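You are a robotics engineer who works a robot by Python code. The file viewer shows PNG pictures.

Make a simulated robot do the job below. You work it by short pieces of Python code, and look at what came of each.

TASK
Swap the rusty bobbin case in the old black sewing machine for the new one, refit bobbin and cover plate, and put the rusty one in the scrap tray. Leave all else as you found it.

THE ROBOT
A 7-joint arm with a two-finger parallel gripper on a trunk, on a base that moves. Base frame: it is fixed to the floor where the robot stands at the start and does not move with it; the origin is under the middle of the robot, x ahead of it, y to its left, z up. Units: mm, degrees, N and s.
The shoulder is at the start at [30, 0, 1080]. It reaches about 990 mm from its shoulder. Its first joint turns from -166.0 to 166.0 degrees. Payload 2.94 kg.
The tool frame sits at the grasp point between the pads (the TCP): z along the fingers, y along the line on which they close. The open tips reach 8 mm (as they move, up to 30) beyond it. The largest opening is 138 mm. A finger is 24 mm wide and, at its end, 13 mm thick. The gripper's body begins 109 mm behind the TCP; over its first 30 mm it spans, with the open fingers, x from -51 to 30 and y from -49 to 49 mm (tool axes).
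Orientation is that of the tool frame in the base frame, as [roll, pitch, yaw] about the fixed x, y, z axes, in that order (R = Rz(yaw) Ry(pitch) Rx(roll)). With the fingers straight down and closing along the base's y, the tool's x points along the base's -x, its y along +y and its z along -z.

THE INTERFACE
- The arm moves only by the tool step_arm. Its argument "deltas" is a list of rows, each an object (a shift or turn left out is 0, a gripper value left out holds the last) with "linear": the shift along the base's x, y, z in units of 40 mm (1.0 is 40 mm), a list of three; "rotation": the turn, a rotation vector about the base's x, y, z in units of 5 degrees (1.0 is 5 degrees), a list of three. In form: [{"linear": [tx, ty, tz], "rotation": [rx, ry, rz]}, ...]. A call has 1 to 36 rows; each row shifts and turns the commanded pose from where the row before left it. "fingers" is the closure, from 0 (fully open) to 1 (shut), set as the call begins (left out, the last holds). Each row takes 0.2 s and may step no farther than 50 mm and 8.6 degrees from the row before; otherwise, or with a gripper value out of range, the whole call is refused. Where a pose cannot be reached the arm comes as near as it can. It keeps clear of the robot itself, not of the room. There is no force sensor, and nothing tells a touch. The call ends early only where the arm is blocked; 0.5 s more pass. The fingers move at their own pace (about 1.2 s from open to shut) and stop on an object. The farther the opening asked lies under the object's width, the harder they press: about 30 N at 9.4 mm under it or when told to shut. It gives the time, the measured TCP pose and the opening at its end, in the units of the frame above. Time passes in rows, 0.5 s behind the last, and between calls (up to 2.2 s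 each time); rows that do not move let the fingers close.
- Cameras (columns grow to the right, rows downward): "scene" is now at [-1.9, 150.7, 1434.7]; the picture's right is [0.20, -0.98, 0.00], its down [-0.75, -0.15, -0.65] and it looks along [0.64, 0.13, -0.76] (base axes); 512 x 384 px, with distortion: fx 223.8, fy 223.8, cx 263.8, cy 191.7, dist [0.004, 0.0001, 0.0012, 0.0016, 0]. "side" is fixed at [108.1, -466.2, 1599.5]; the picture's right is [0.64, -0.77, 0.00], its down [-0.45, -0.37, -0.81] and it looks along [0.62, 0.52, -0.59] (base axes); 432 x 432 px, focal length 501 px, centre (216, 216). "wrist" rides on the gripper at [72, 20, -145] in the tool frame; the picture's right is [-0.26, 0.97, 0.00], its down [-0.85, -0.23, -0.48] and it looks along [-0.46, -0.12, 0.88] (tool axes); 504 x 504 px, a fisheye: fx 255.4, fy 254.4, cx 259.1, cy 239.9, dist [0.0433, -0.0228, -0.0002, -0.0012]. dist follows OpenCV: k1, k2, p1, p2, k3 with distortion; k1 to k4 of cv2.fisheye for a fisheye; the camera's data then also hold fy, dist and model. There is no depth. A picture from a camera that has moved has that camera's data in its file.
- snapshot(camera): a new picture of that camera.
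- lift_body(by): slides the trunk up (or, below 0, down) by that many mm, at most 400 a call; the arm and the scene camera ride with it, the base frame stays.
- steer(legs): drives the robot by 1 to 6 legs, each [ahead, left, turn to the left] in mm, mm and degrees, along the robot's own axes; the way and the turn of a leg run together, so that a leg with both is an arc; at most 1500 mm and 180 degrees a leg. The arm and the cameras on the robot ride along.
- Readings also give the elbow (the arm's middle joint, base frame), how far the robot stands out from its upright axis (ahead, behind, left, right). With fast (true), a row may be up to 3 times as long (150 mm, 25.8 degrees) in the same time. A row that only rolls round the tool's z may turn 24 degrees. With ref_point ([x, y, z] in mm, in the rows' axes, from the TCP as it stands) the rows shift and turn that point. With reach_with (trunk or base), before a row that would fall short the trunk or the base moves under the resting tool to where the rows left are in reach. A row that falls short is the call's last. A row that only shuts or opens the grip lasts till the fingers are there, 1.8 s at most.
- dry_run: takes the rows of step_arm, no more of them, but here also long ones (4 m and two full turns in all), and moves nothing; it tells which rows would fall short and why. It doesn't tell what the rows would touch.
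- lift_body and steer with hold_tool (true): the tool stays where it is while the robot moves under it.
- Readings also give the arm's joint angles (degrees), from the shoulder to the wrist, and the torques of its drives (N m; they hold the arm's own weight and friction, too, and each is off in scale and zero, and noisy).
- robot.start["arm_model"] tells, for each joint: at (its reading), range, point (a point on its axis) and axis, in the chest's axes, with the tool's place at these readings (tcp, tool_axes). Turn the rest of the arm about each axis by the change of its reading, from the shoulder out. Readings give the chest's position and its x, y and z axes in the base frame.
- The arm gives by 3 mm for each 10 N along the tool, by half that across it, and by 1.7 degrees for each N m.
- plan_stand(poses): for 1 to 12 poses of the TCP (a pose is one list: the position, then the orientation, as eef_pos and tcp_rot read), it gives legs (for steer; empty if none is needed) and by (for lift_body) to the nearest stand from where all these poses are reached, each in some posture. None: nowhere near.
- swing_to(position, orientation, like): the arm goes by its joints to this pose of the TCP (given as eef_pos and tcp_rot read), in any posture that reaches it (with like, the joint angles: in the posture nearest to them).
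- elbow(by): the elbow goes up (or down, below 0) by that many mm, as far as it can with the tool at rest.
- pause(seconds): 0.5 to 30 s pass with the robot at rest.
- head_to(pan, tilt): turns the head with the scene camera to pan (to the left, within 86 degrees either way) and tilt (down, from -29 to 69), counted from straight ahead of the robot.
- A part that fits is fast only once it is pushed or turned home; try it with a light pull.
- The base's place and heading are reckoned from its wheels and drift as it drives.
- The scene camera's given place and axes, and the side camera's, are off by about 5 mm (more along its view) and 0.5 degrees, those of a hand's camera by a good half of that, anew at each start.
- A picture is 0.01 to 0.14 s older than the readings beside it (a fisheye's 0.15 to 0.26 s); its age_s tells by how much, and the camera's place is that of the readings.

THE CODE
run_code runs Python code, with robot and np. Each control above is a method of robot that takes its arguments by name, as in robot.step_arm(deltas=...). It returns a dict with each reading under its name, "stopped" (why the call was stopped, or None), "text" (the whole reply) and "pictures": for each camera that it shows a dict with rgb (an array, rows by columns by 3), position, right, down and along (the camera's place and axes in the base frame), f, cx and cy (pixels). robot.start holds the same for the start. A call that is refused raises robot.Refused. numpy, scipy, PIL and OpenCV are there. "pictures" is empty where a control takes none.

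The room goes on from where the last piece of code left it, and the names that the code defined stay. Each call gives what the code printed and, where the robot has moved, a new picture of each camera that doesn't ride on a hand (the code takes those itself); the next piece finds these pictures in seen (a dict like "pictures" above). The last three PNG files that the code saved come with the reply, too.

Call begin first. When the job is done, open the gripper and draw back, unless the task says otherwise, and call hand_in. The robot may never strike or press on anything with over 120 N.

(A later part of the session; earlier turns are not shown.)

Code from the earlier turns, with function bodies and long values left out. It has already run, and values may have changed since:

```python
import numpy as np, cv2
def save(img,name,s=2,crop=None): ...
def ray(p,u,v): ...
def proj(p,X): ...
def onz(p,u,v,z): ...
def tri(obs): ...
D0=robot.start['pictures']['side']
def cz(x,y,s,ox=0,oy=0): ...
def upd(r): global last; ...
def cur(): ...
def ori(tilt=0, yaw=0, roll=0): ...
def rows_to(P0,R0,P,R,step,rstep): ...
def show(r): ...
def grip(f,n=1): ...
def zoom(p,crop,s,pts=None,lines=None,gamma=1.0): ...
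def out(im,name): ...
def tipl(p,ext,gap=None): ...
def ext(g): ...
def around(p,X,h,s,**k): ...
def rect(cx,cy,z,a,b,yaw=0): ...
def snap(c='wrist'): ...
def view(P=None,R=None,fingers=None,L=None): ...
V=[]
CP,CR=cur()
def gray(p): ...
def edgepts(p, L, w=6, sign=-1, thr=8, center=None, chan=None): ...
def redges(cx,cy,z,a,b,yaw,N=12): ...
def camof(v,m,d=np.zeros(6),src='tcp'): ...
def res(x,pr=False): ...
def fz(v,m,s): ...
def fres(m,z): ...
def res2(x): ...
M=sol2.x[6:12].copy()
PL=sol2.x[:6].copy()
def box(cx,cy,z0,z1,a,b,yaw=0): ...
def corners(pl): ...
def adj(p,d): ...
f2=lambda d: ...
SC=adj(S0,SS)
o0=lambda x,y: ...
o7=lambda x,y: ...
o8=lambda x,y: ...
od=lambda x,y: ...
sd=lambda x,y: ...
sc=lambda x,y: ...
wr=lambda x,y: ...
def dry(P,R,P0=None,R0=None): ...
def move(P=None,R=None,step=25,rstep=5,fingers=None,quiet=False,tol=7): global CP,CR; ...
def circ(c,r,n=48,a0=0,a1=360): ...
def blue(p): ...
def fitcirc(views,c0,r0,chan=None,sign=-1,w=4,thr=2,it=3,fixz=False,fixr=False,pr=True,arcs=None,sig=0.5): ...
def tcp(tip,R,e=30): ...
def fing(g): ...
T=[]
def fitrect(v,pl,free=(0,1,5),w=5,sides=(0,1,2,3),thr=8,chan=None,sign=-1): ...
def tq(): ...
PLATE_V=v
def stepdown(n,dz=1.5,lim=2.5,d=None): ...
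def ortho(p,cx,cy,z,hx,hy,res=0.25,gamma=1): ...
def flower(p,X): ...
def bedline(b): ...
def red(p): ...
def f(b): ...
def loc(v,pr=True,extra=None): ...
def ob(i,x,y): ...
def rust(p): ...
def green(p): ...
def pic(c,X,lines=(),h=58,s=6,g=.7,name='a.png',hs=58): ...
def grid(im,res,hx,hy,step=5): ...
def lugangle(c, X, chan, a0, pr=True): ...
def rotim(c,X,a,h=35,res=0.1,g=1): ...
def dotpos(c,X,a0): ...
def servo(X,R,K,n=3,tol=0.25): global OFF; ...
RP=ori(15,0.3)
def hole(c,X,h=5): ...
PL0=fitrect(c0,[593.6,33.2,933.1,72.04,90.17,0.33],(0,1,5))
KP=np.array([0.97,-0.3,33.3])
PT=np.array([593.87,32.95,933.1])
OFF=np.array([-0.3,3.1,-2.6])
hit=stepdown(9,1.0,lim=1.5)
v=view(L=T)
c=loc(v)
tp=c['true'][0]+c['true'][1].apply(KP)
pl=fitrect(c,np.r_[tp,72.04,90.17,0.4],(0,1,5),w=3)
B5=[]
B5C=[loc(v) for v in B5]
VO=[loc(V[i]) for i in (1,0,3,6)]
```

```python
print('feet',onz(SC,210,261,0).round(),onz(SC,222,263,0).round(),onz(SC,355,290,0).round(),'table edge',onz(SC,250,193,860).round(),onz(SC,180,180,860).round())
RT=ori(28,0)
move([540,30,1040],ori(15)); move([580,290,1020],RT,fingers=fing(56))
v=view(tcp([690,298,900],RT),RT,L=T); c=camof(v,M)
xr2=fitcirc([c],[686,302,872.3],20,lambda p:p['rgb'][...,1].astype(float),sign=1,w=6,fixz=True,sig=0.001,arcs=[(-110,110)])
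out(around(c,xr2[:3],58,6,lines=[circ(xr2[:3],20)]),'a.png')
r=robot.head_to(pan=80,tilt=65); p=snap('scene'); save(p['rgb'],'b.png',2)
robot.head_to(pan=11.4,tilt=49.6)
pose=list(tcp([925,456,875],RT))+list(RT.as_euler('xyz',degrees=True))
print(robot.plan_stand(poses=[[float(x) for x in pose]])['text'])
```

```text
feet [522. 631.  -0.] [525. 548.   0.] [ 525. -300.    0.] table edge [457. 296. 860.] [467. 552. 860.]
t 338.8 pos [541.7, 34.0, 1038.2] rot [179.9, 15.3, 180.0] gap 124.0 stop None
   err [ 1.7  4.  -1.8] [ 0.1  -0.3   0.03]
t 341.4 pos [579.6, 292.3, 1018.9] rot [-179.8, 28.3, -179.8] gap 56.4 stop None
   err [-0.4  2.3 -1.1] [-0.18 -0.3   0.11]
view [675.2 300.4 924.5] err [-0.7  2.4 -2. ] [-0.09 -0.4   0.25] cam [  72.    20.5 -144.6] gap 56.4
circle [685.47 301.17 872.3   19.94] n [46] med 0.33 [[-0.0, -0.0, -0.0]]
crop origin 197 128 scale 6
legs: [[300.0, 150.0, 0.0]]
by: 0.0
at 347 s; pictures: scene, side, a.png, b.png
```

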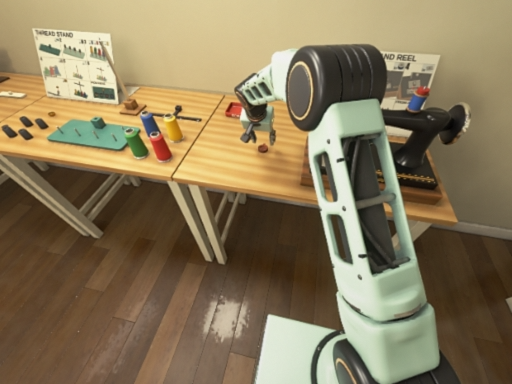

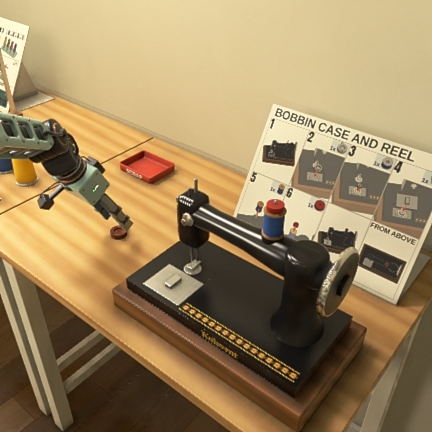

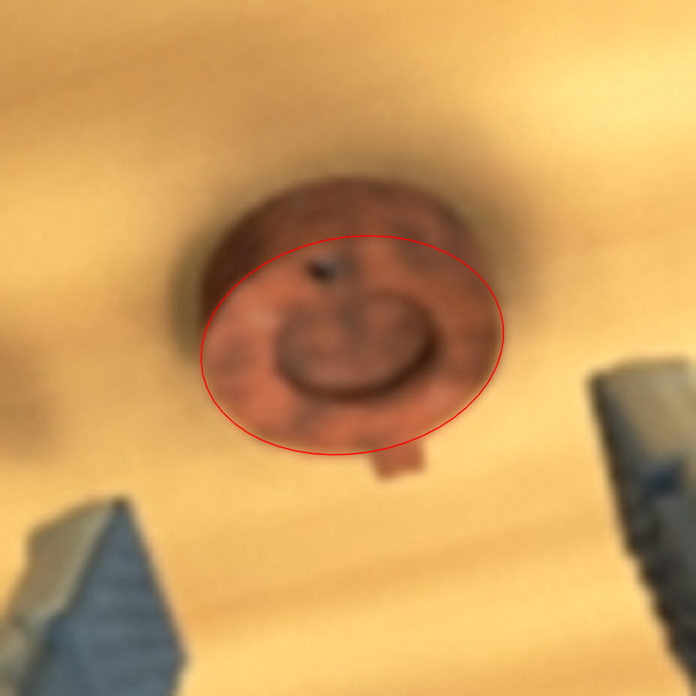

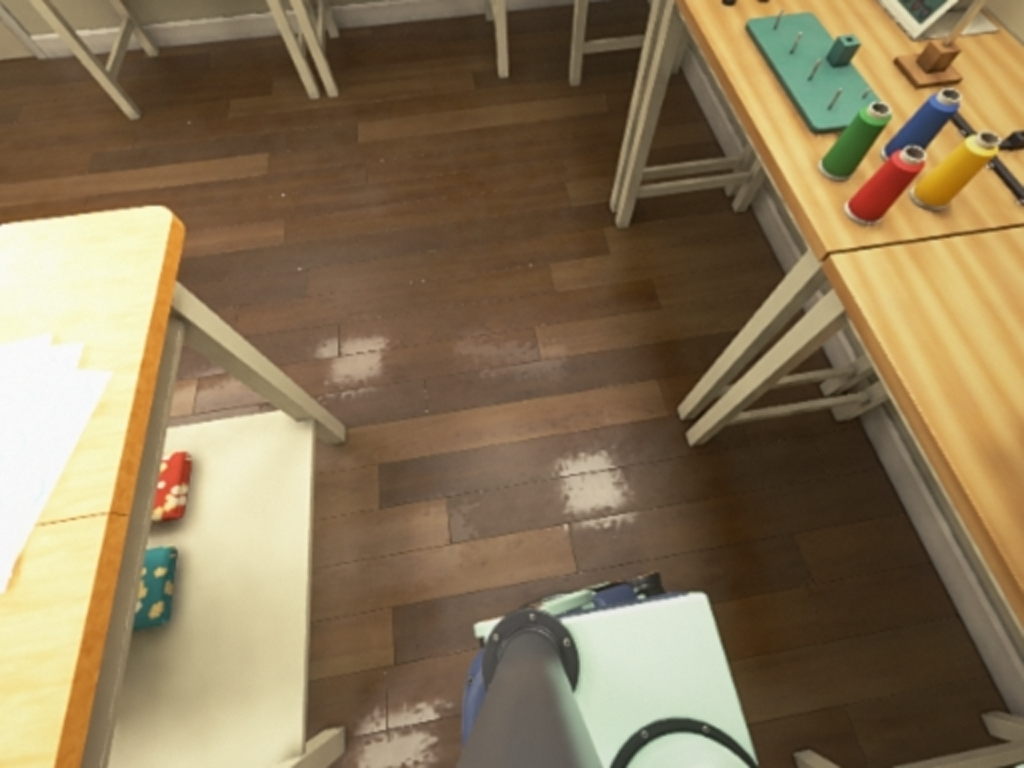

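```python
e=v['tcp'][0]-CP
move(tcp([687.5,301.2,875],RT)-e,step=6); tq()
move(tcp([687.5,301.2,867],RT)-e,step=3); tq()
grip(fing(31),4); tq()
move(CP+[0,0,10],step=3)
v=view([640,300,1010],L=T); c=camof(v,M)
save(v['rgb'],'a.png',2)
```

```text
t 348.8 pos [673.6, 301.6, 901.5] rot [-179.9, 28.4, -179.7] gap 56.4 stop None
   err [-0.5  2.8 -2. ] [-0.09 -0.4   0.25]
   tq [-0.55, -23.05, -0.05, -8.9, -0.54, -0.3, -0.03]
t 349.6 pos [672.9, 302.0, 893.8] rot [-179.9, 28.4, -179.8] gap 56.4 stop None
   err [-1.2  3.2 -1.7] [-0.09 -0.4   0.15]
   tq [-1.01, -22.38, -0.36, -8.63, -0.62, -0.4, 0.04]
t 351.0 pos [672.9, 302.0, 893.8] rot [-179.9, 28.4, -179.7] gap 39.7 stop None
   tq [-0.73, -22.61, -0.16, -8.78, -0.55, -0.3, -0.02]
t 352.3 pos [674.2, 303.0, 902.9] rot [-179.9, 28.3, -179.7] gap 39.7 stop None
   err [ 0.1  4.2 -2.6] [-0.09 -0.3   0.25]
view [ 639.6  302.7 1007.2] err [-0.4  2.7 -2.8] [-0.09 -0.3   0.25] cam [  71.9   18.2 -144.8] gap 39.7
at 355 s; pictures: scene, side, a.png
```

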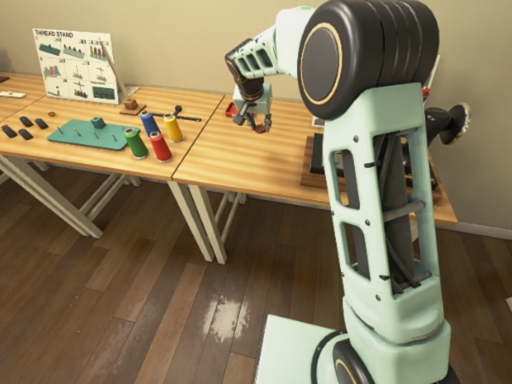

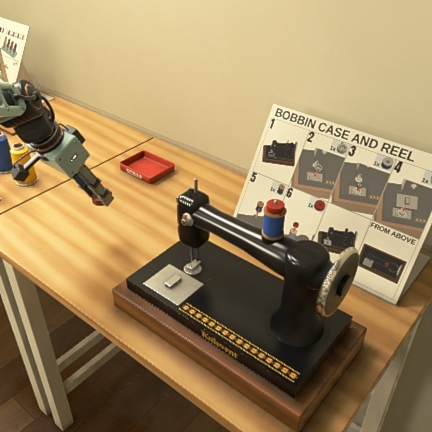

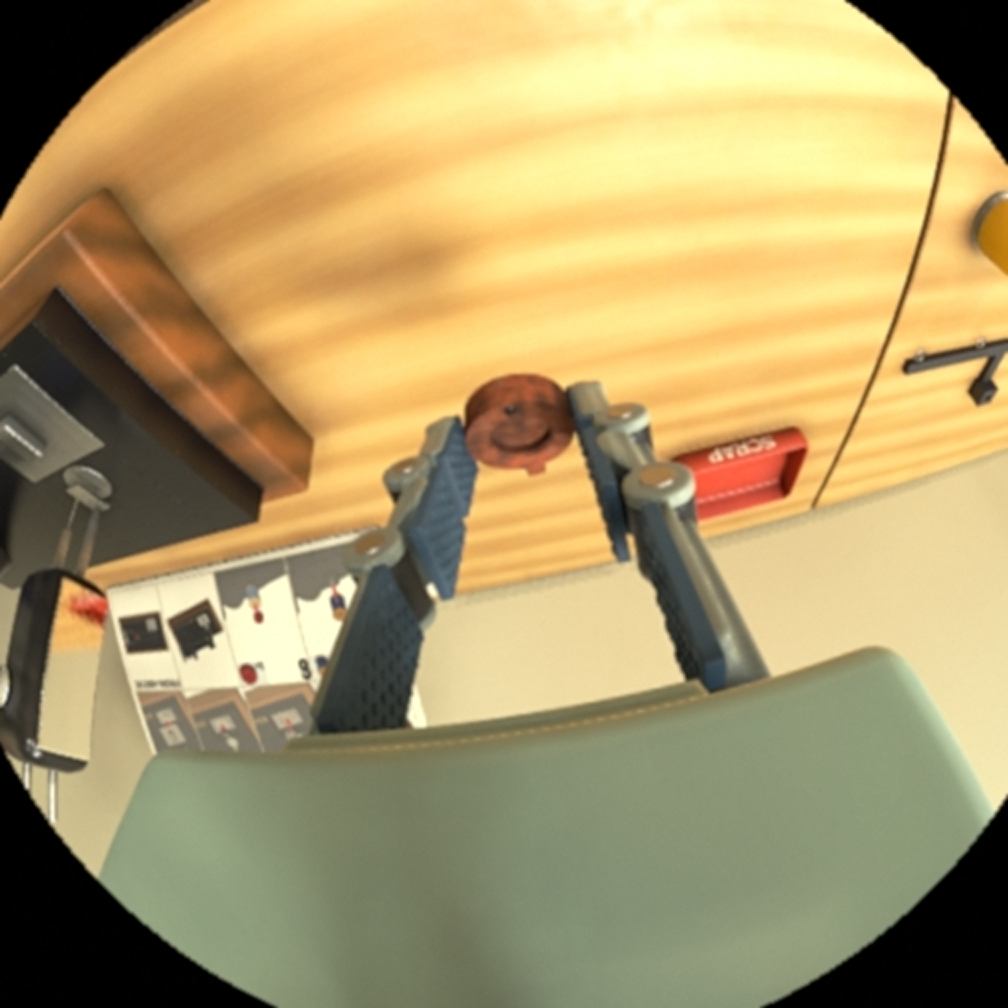

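```python
r=upd(robot.steer(legs=[[110,320,0]],hold_tool=True)); print(r['text'])
CP,CR=cur()
dry(tcp([925,456,870],RT),RT)
```

```text
clock: 361.7
eef_pos: [639.7, 299.6, 1008.1]
tcp_rot: [-179.8, 28.3, -179.8]
finger_gap: 39.7
joint angles: [13.9, 6.4, 12.0, 121.4, -0.6, 24.0, -2.1]
joint torques: [-0.79, -10.78, -0.71, -9.14, -0.18, -0.61, 0.01]
elbow: [213.3, 304.0, 1433.5]
trunk travel left (down, up): [-300.0, 154.0]
robot x, y, heading: [108.1, 314.8, -0.1]
stands out: [555.0, 283.0, 283.0, 283.0]
chest position: [109.8, 316.4, 1079.6]
chest axes: [[1.0, -0.0007, -0.0002], [0.0007, 1.0, -0.0005], [0.0002, 0.0005, 1.0]]
head pan, tilt: [11.4, 49.5]
every row is in reach
at 362 s; pictures: scene, side
```

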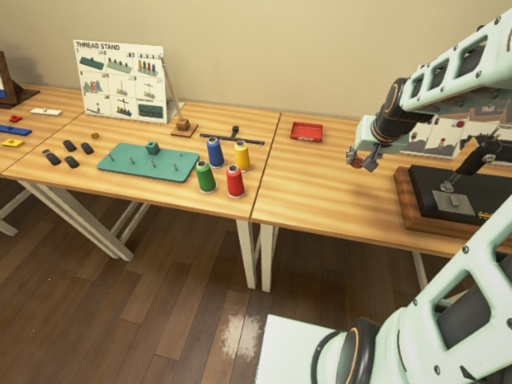

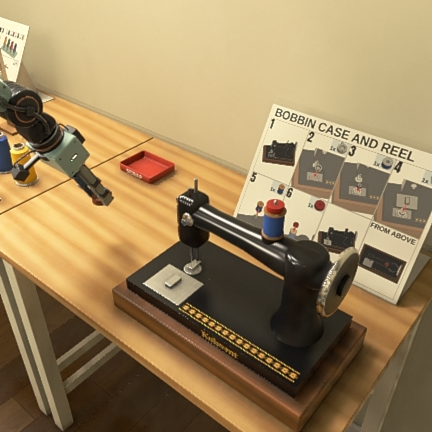

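```python
TR=[]
move([780,440,1010],RT,step=15)
view([850,455,990],L=TR)
view([915,455,975],L=TR)
TRC=[camof(v,M) for v in TR]
ims=[around(v,[930,456,880],90,4,lines=[rect(927,456,890,96,124)]) for v in TRC]
out(np.hstack(ims),'a.png')
```

```text
t 365.0 pos [778.8, 439.2, 1009.0] rot [-179.9, 28.4, -179.8] gap 39.7 stop None
   err [-1.2 -0.8 -1. ] [-0.09 -0.4   0.15]
view [848.6 454.9 988.3] err [-1.4 -0.1 -1.7] [-0.09 -0.4   0.15] cam [  71.8   17.7 -144.8] gap 39.7
view [913.7 454.4 973.4] err [-1.3 -0.6 -1.6] [-0.09 -0.3   0.15] cam [  72.2   18.  -145.2] gap 39.7
crop origin 175 104 scale 4
crop origin 163 70 scale 4
at 369 s; pictures: scene, side, a.png
```

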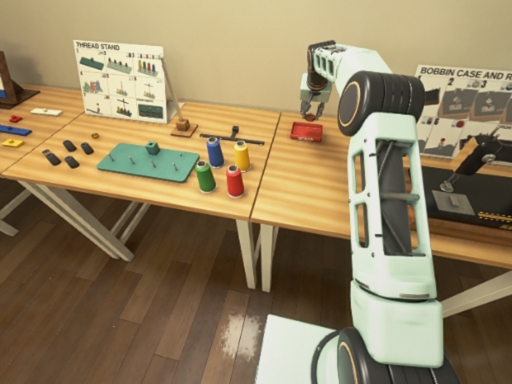

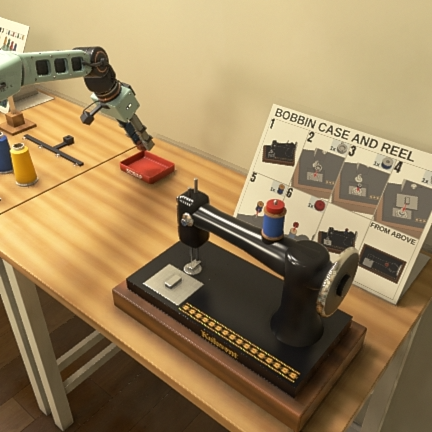

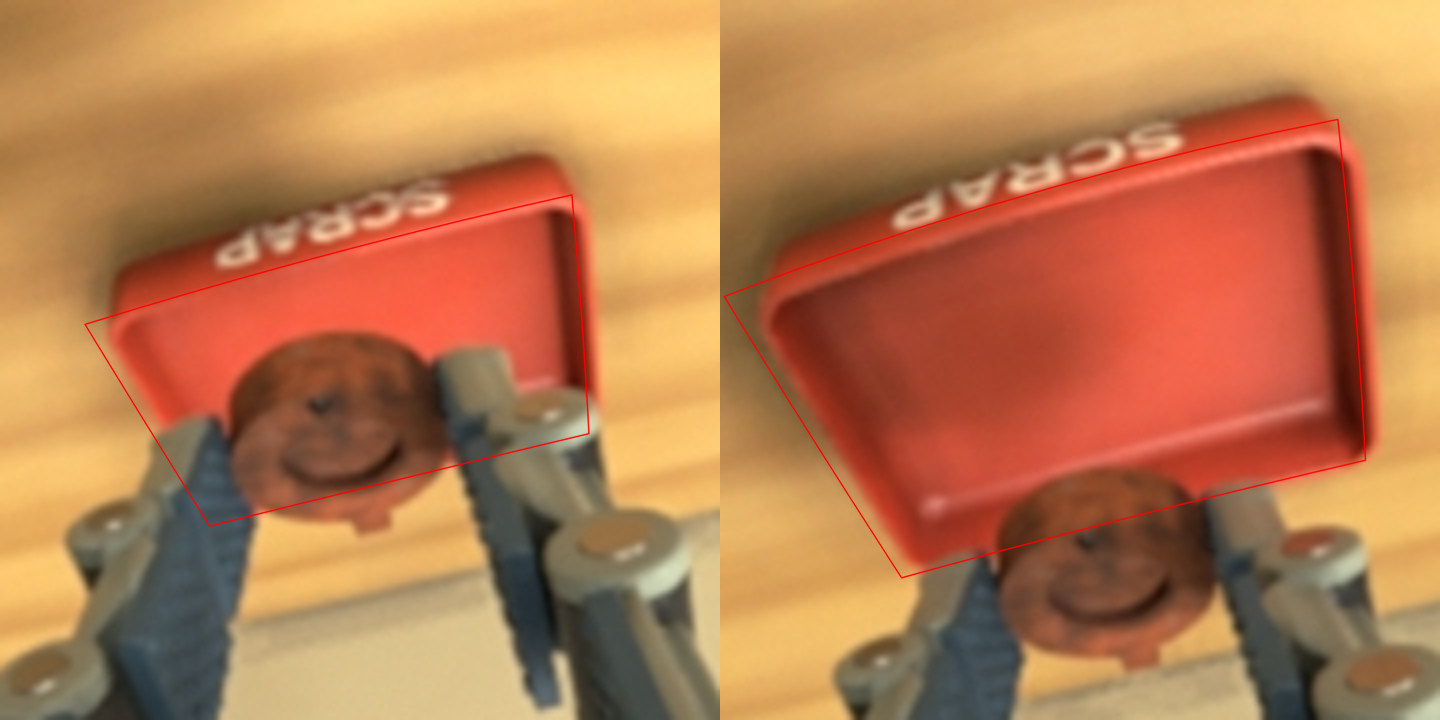

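```python
t0=lambda x,y:(TRC[0],*cz(x,y,4,175,104)); t1=lambda x,y:(TRC[1],*cz(x-720,y,4,163,70))
a,_=tri([t0(110,325),t1(765,305)]); print(a,_)
b,_=tri([t0(583,200),t1(1352,135)]); print(b,_)
z=(a[2]+b[2])/2
c1=onz(*t1(912,572),z); c2=onz(*t1(1378,457),z); print(c1,c2)
TC=(a+b+c1+c2)/4; print('centre',TC, 'floor', onz(*t1(932,508),863),onz(*t1(1322,403),863))
```

```text
[890.2 396.3 880.1] [0.3, 0.3]
[886.3 522.1 884.5] [0.1, 0.1]
[982.51019295 394.17464784 882.3       ] [983.50773986 523.57454656 882.3       ]
centre [935.6294832 459.0372986 882.3      ] floor [979.75792818 401.55302057 863.        ] [978.07940429 513.74079495 863.        ]
at 369 s; pictures: none, as the robot has not moved
```

```python
move(tcp([937,459,920],RT),step=10)
move(tcp([937,459,880],RT),step=5); upd(robot.pause(seconds=0.5)); tq()
hit=stepdown(14,1.0,lim=1.5); print(hit)
v=view(L=T); c=camof(v,M)
pic(c,[935,459,870],h=87,s=4,g=1)
```

```text
t 369.7 pos [921.7, 456.8, 946.1] rot [-179.8, 28.4, -179.8] gap 39.7 stop None
   err [-1.2 -2.2 -0.4] [-0.18 -0.4   0.11]
t 371.7 pos [921.7, 457.5, 906.2] rot [-179.9, 28.4, -179.8] gap 39.7 stop None
   err [-1.2 -1.5 -0.3] [-0.09 -0.4   0.15]
   tq [-0.68, -25.88, 0.21, -9.86, -0.36, -0.64, -0.01]
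cmd [922.9 459.  905.5] meas [921.6 456.6 905.2] rot [-179.9, 28.4, -179.8] gap 39.7 tq [ -0.56 -25.84   0.35  -9.65  -0.33  -0.67  -0.05]
cmd [922.9 459.  904.5] meas [921.4 457.6 904.1] rot [-179.9, 28.4, -179.8] gap 39.7 tq [ -1.07 -25.77  -0.12  -9.61  -0.45  -0.71   0.05]
cmd [922.9 459.  903.5] meas [923.  458.4 901.5] rot [-179.9, 28.4, -179.8] gap 39.7 tq [ -0.87 -25.89   0.01  -9.54  -0.42  -0.71   0.05]
cmd [922.9 459.  902.5] meas [922.3 458.8 901.1] rot [-179.9, 28.4, -179.8] gap 39.7 tq [ -0.83 -25.84   0.01  -9.65  -0.4   -0.67   0.02]
cmd [922.9 459.  901.5] meas [922.8 457.2 900.4] rot [-179.9, 28.3, -179.8] gap 39.7 tq [ -0.57 -25.94   0.46  -9.6   -0.33  -0.7   -0.02]
cmd [922.9 459.  900.5] meas [922.7 457.3 900.5] rot [-179.9, 28.3, -179.8] gap 39.7 tq [ -0.91 -25.93   0.12  -9.83  -0.4   -0.65   0.01]
cmd [922.9 459.  899.5] meas [922.6 457.4 900.4] rot [-179.9, 28.3, -179.8] gap 39.7 tq [ -0.92 -25.22   0.13  -9.74  -0.39  -0.73   0.01]
cmd [922.9 459.  898.5] meas [922.6 457.4 897.8] rot [-179.9, 28.3, -179.8] gap 39.7 tq [ -0.94 -25.98  -0.01  -9.35  -0.42  -0.64   0.04]
cmd [922.9 459.  897.5] meas [922.6 457.4 897.7] rot [-179.9, 28.4, -179.8] gap 39.7 tq [ -0.81 -24.69   0.13  -8.51  -0.31  -0.38   0.01]
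cmd [922.9 459.  896.5] meas [922.6 457.4 897.7] rot [-179.9, 28.6, -179.8] gap 39.7 tq [ -0.98 -22.52   0.    -8.25  -0.29  -0.35   0.04]
True
view [922.6 457.4 897.7] err [-0.3 -1.6  1.2] [-0.09 -0.6   0.15] cam [  73.1   19.1 -144.9] gap 39.7
crop origin 174 124 scale 4
crop origin 89 93 scale 6
at 378 s; pictures: scene, side, a.png
```

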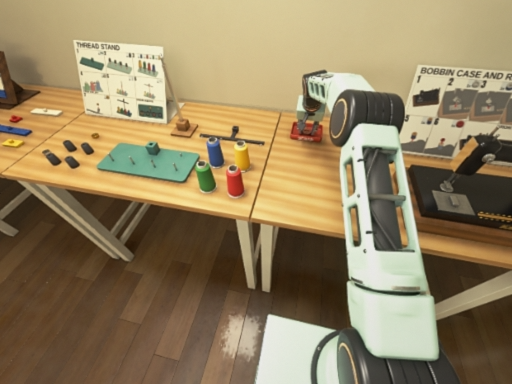

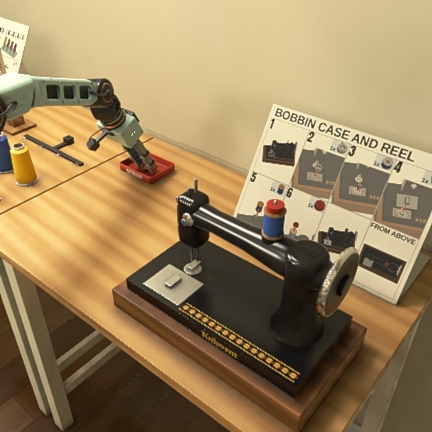

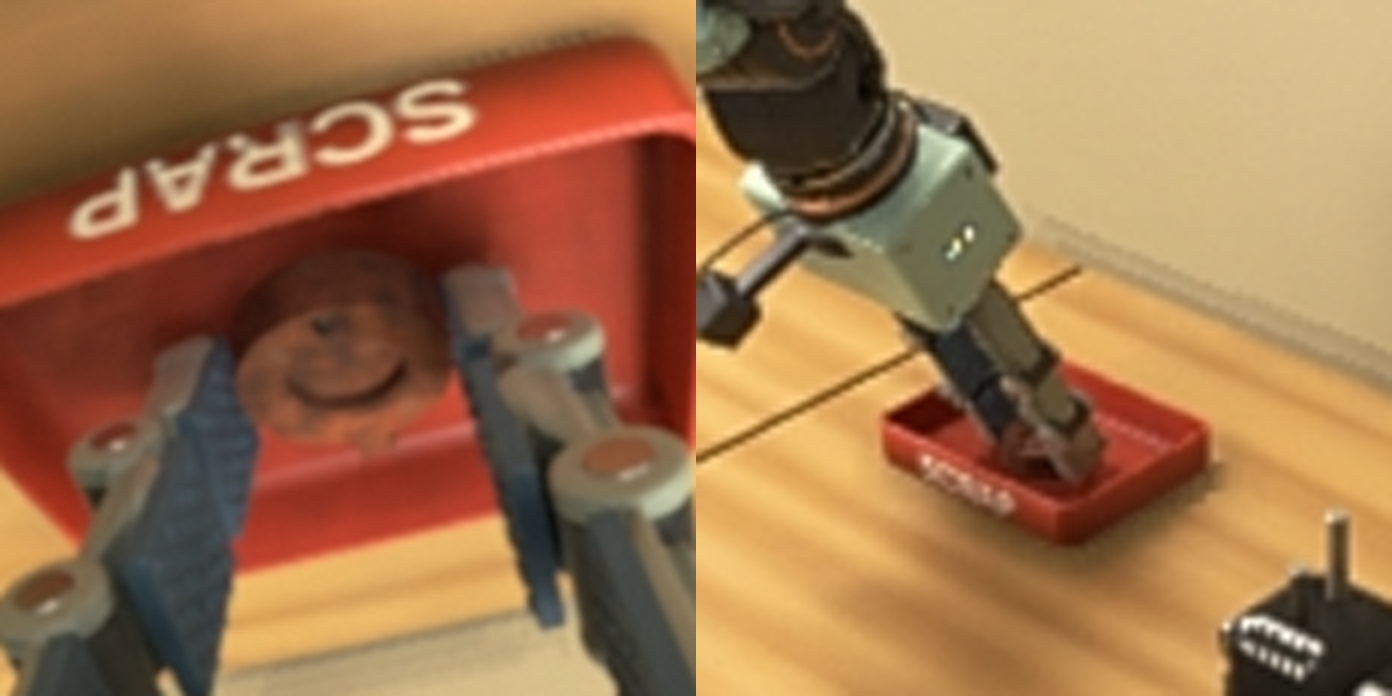

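```python
move(CP+[0,0,1.7],step=2)
grip(fing(54),3)
move(CP+[0,0,25],step=5)
v=view(CP+[-10,0,45],L=T); c=camof(v,M)
im1=around(c,[935,459,870],100,3)
move([760,400,1080],RT,fingers=0)
move([600,380,1130],ori(10))
r=upd(robot.pause(seconds=1.5)); show(r)
w=snap('wrist'); d=snap('side')
out(np.hstack([im1,cv2.resize(w['rgb'],(600,600))]),'a.png')
save(np.hstack([D0['rgb'],d['rgb']]),'b.png',2)
diff=np.abs(cv2.GaussianBlur(D0['rgb'].astype(float),(0,0),1)-cv2.GaussianBlur(d['rgb'].astype(float),(0,0),1)).max(2)
save(np.clip(diff*4,0,255).astype(np.uint8),'c.png',2)
```

```text
t 378.1 pos [922.6, 457.4, 897.8] rot [-180.0, 28.5, -179.9] gap 39.7 stop None
   err [-0.3 -1.6 -0.4] [ 0.  -0.5  0.1]
t 379.1 pos [922.5, 457.4, 897.7] rot [-179.9, 27.9, -179.8] gap 53.6 stop None
t 380.4 pos [921.7, 457.9, 922.7] rot [-179.9, 27.9, -179.8] gap 53.6 stop None
   err [-1.2 -1.1 -0.5] [-0.09  0.1   0.15]
view [913.3 458.6 966.6] err [ 0.4 -0.4 -1.6] [-0.09  0.1   0.15] cam [  72.7   19.5 -145.3] gap 53.6
crop origin 153 63 scale 3
t 384.1 pos [760.2, 397.8, 1079.5] rot [-179.7, 28.1, -179.6] gap 137.7 stop None
   err [ 0.2 -2.2 -0.5] [-0.26 -0.1   0.26]
t 386.0 pos [599.5, 377.6, 1129.6] rot [179.9, 10.2, 179.9] gap 137.7 stop None
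   err [-0.5 -2.4 -0.4] [ 0.1  -0.2  -0.08]
t 387.5 pos [599.6, 377.7, 1129.6] rot [-179.8, 10.1, 179.8] gap 137.7 stop None
at 387 s; pictures: scene, side, a.png, b.png, c.png
```

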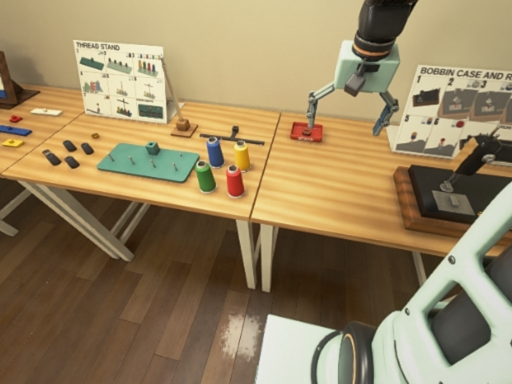

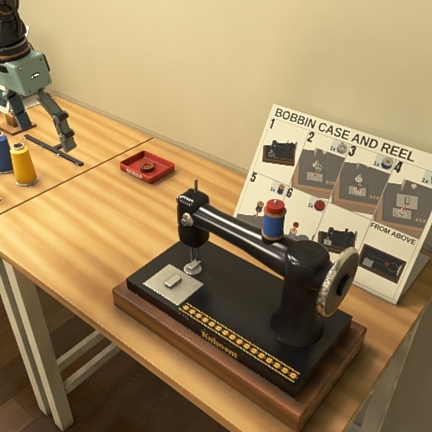

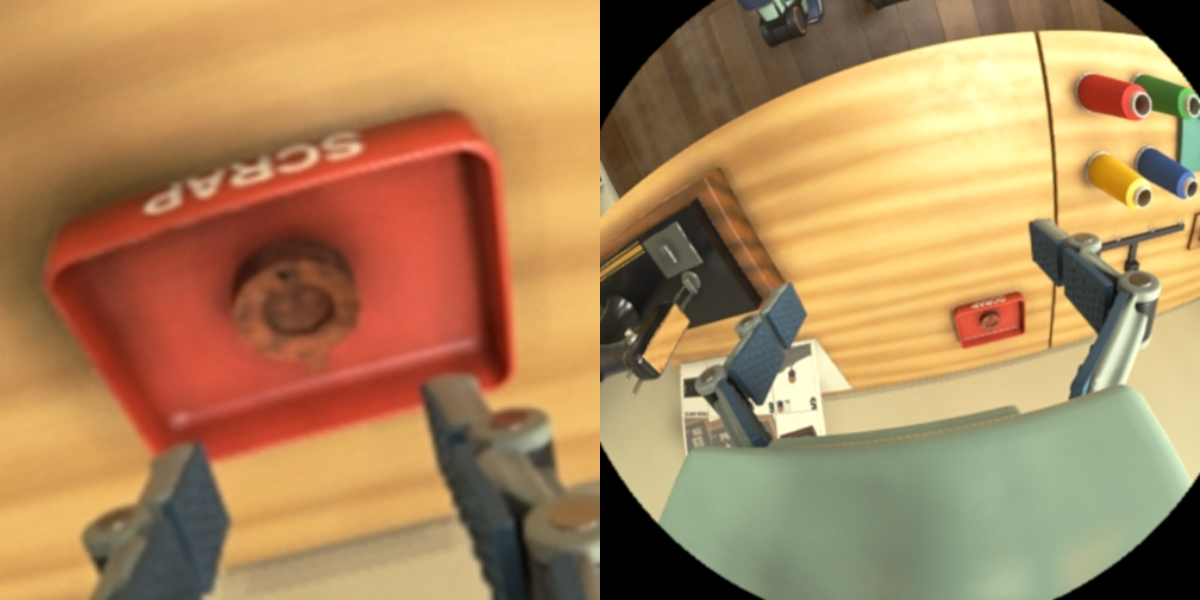

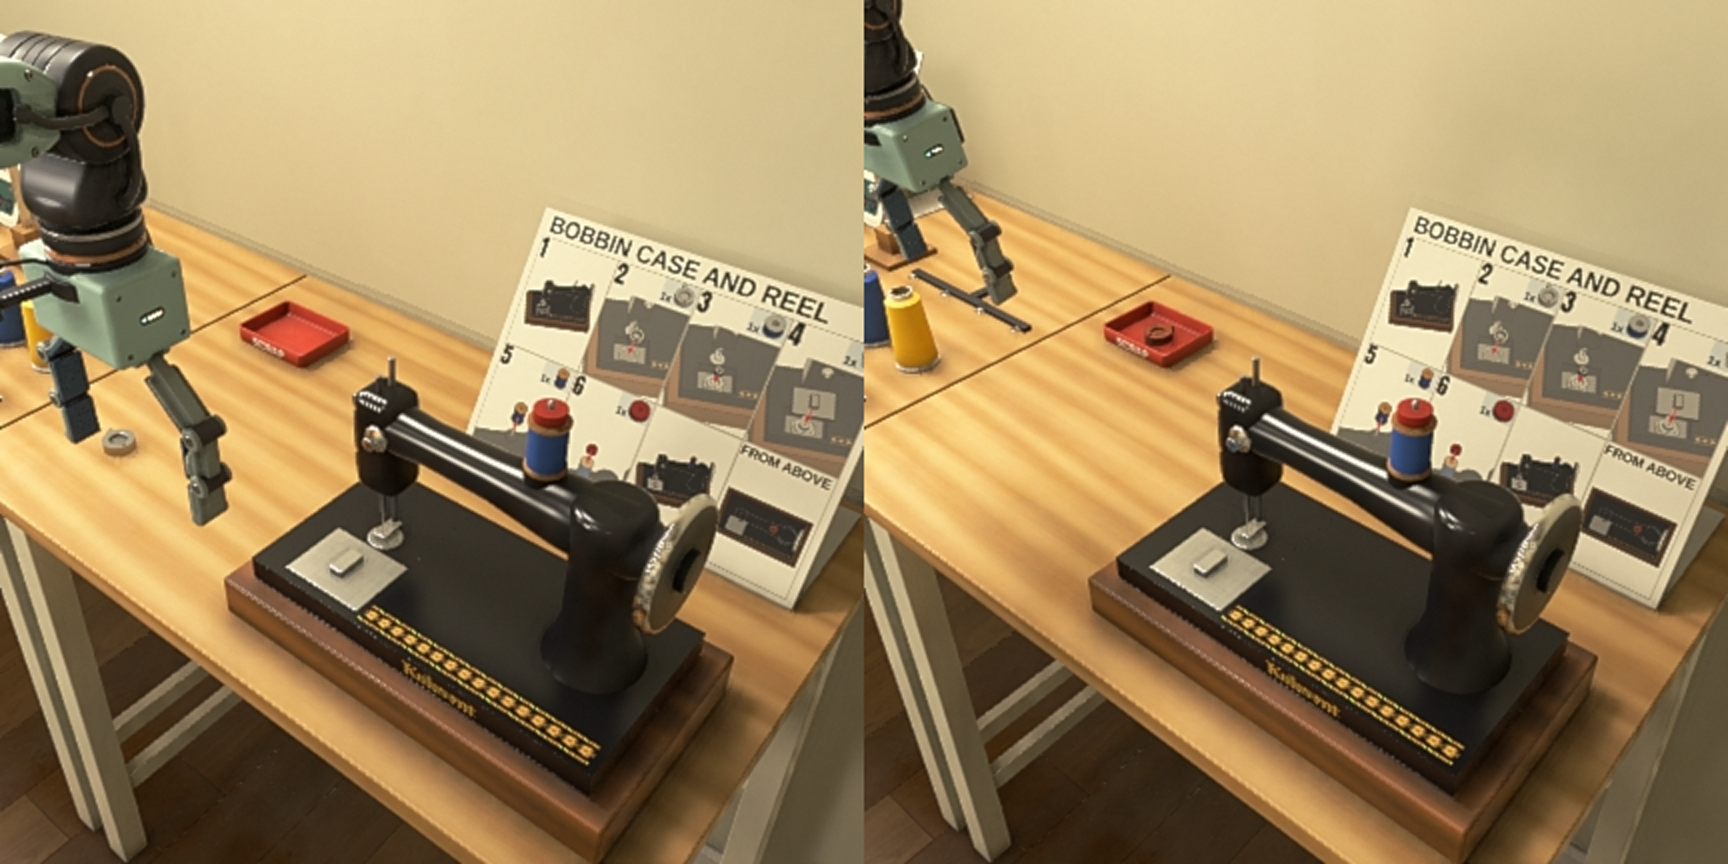

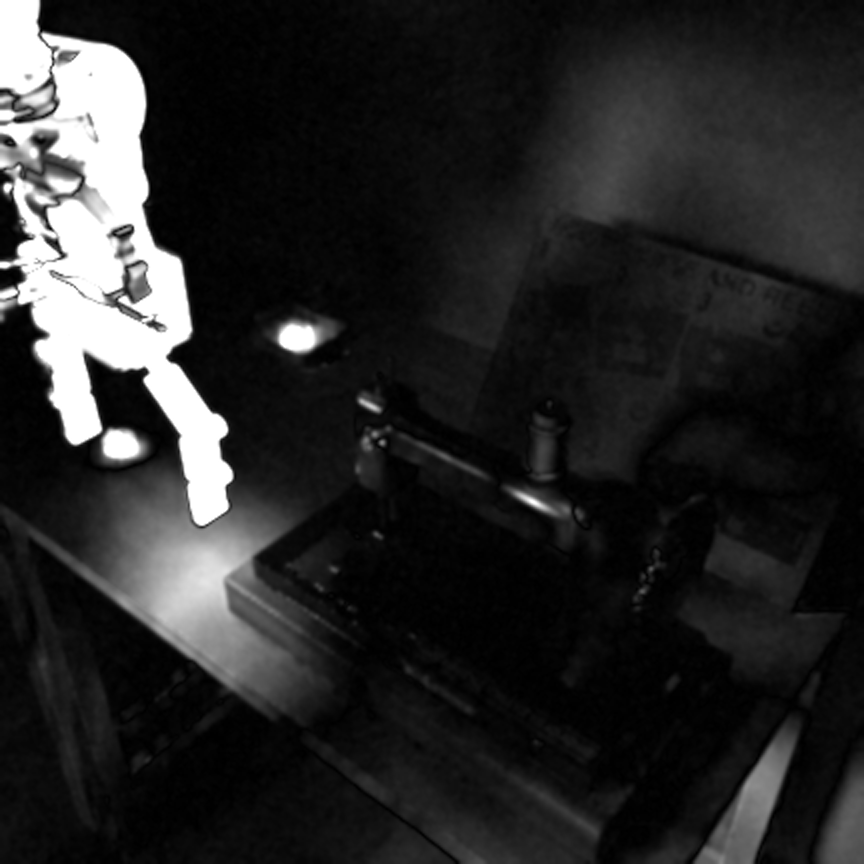

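Request:
hand_in()

```text
Handed in.
```

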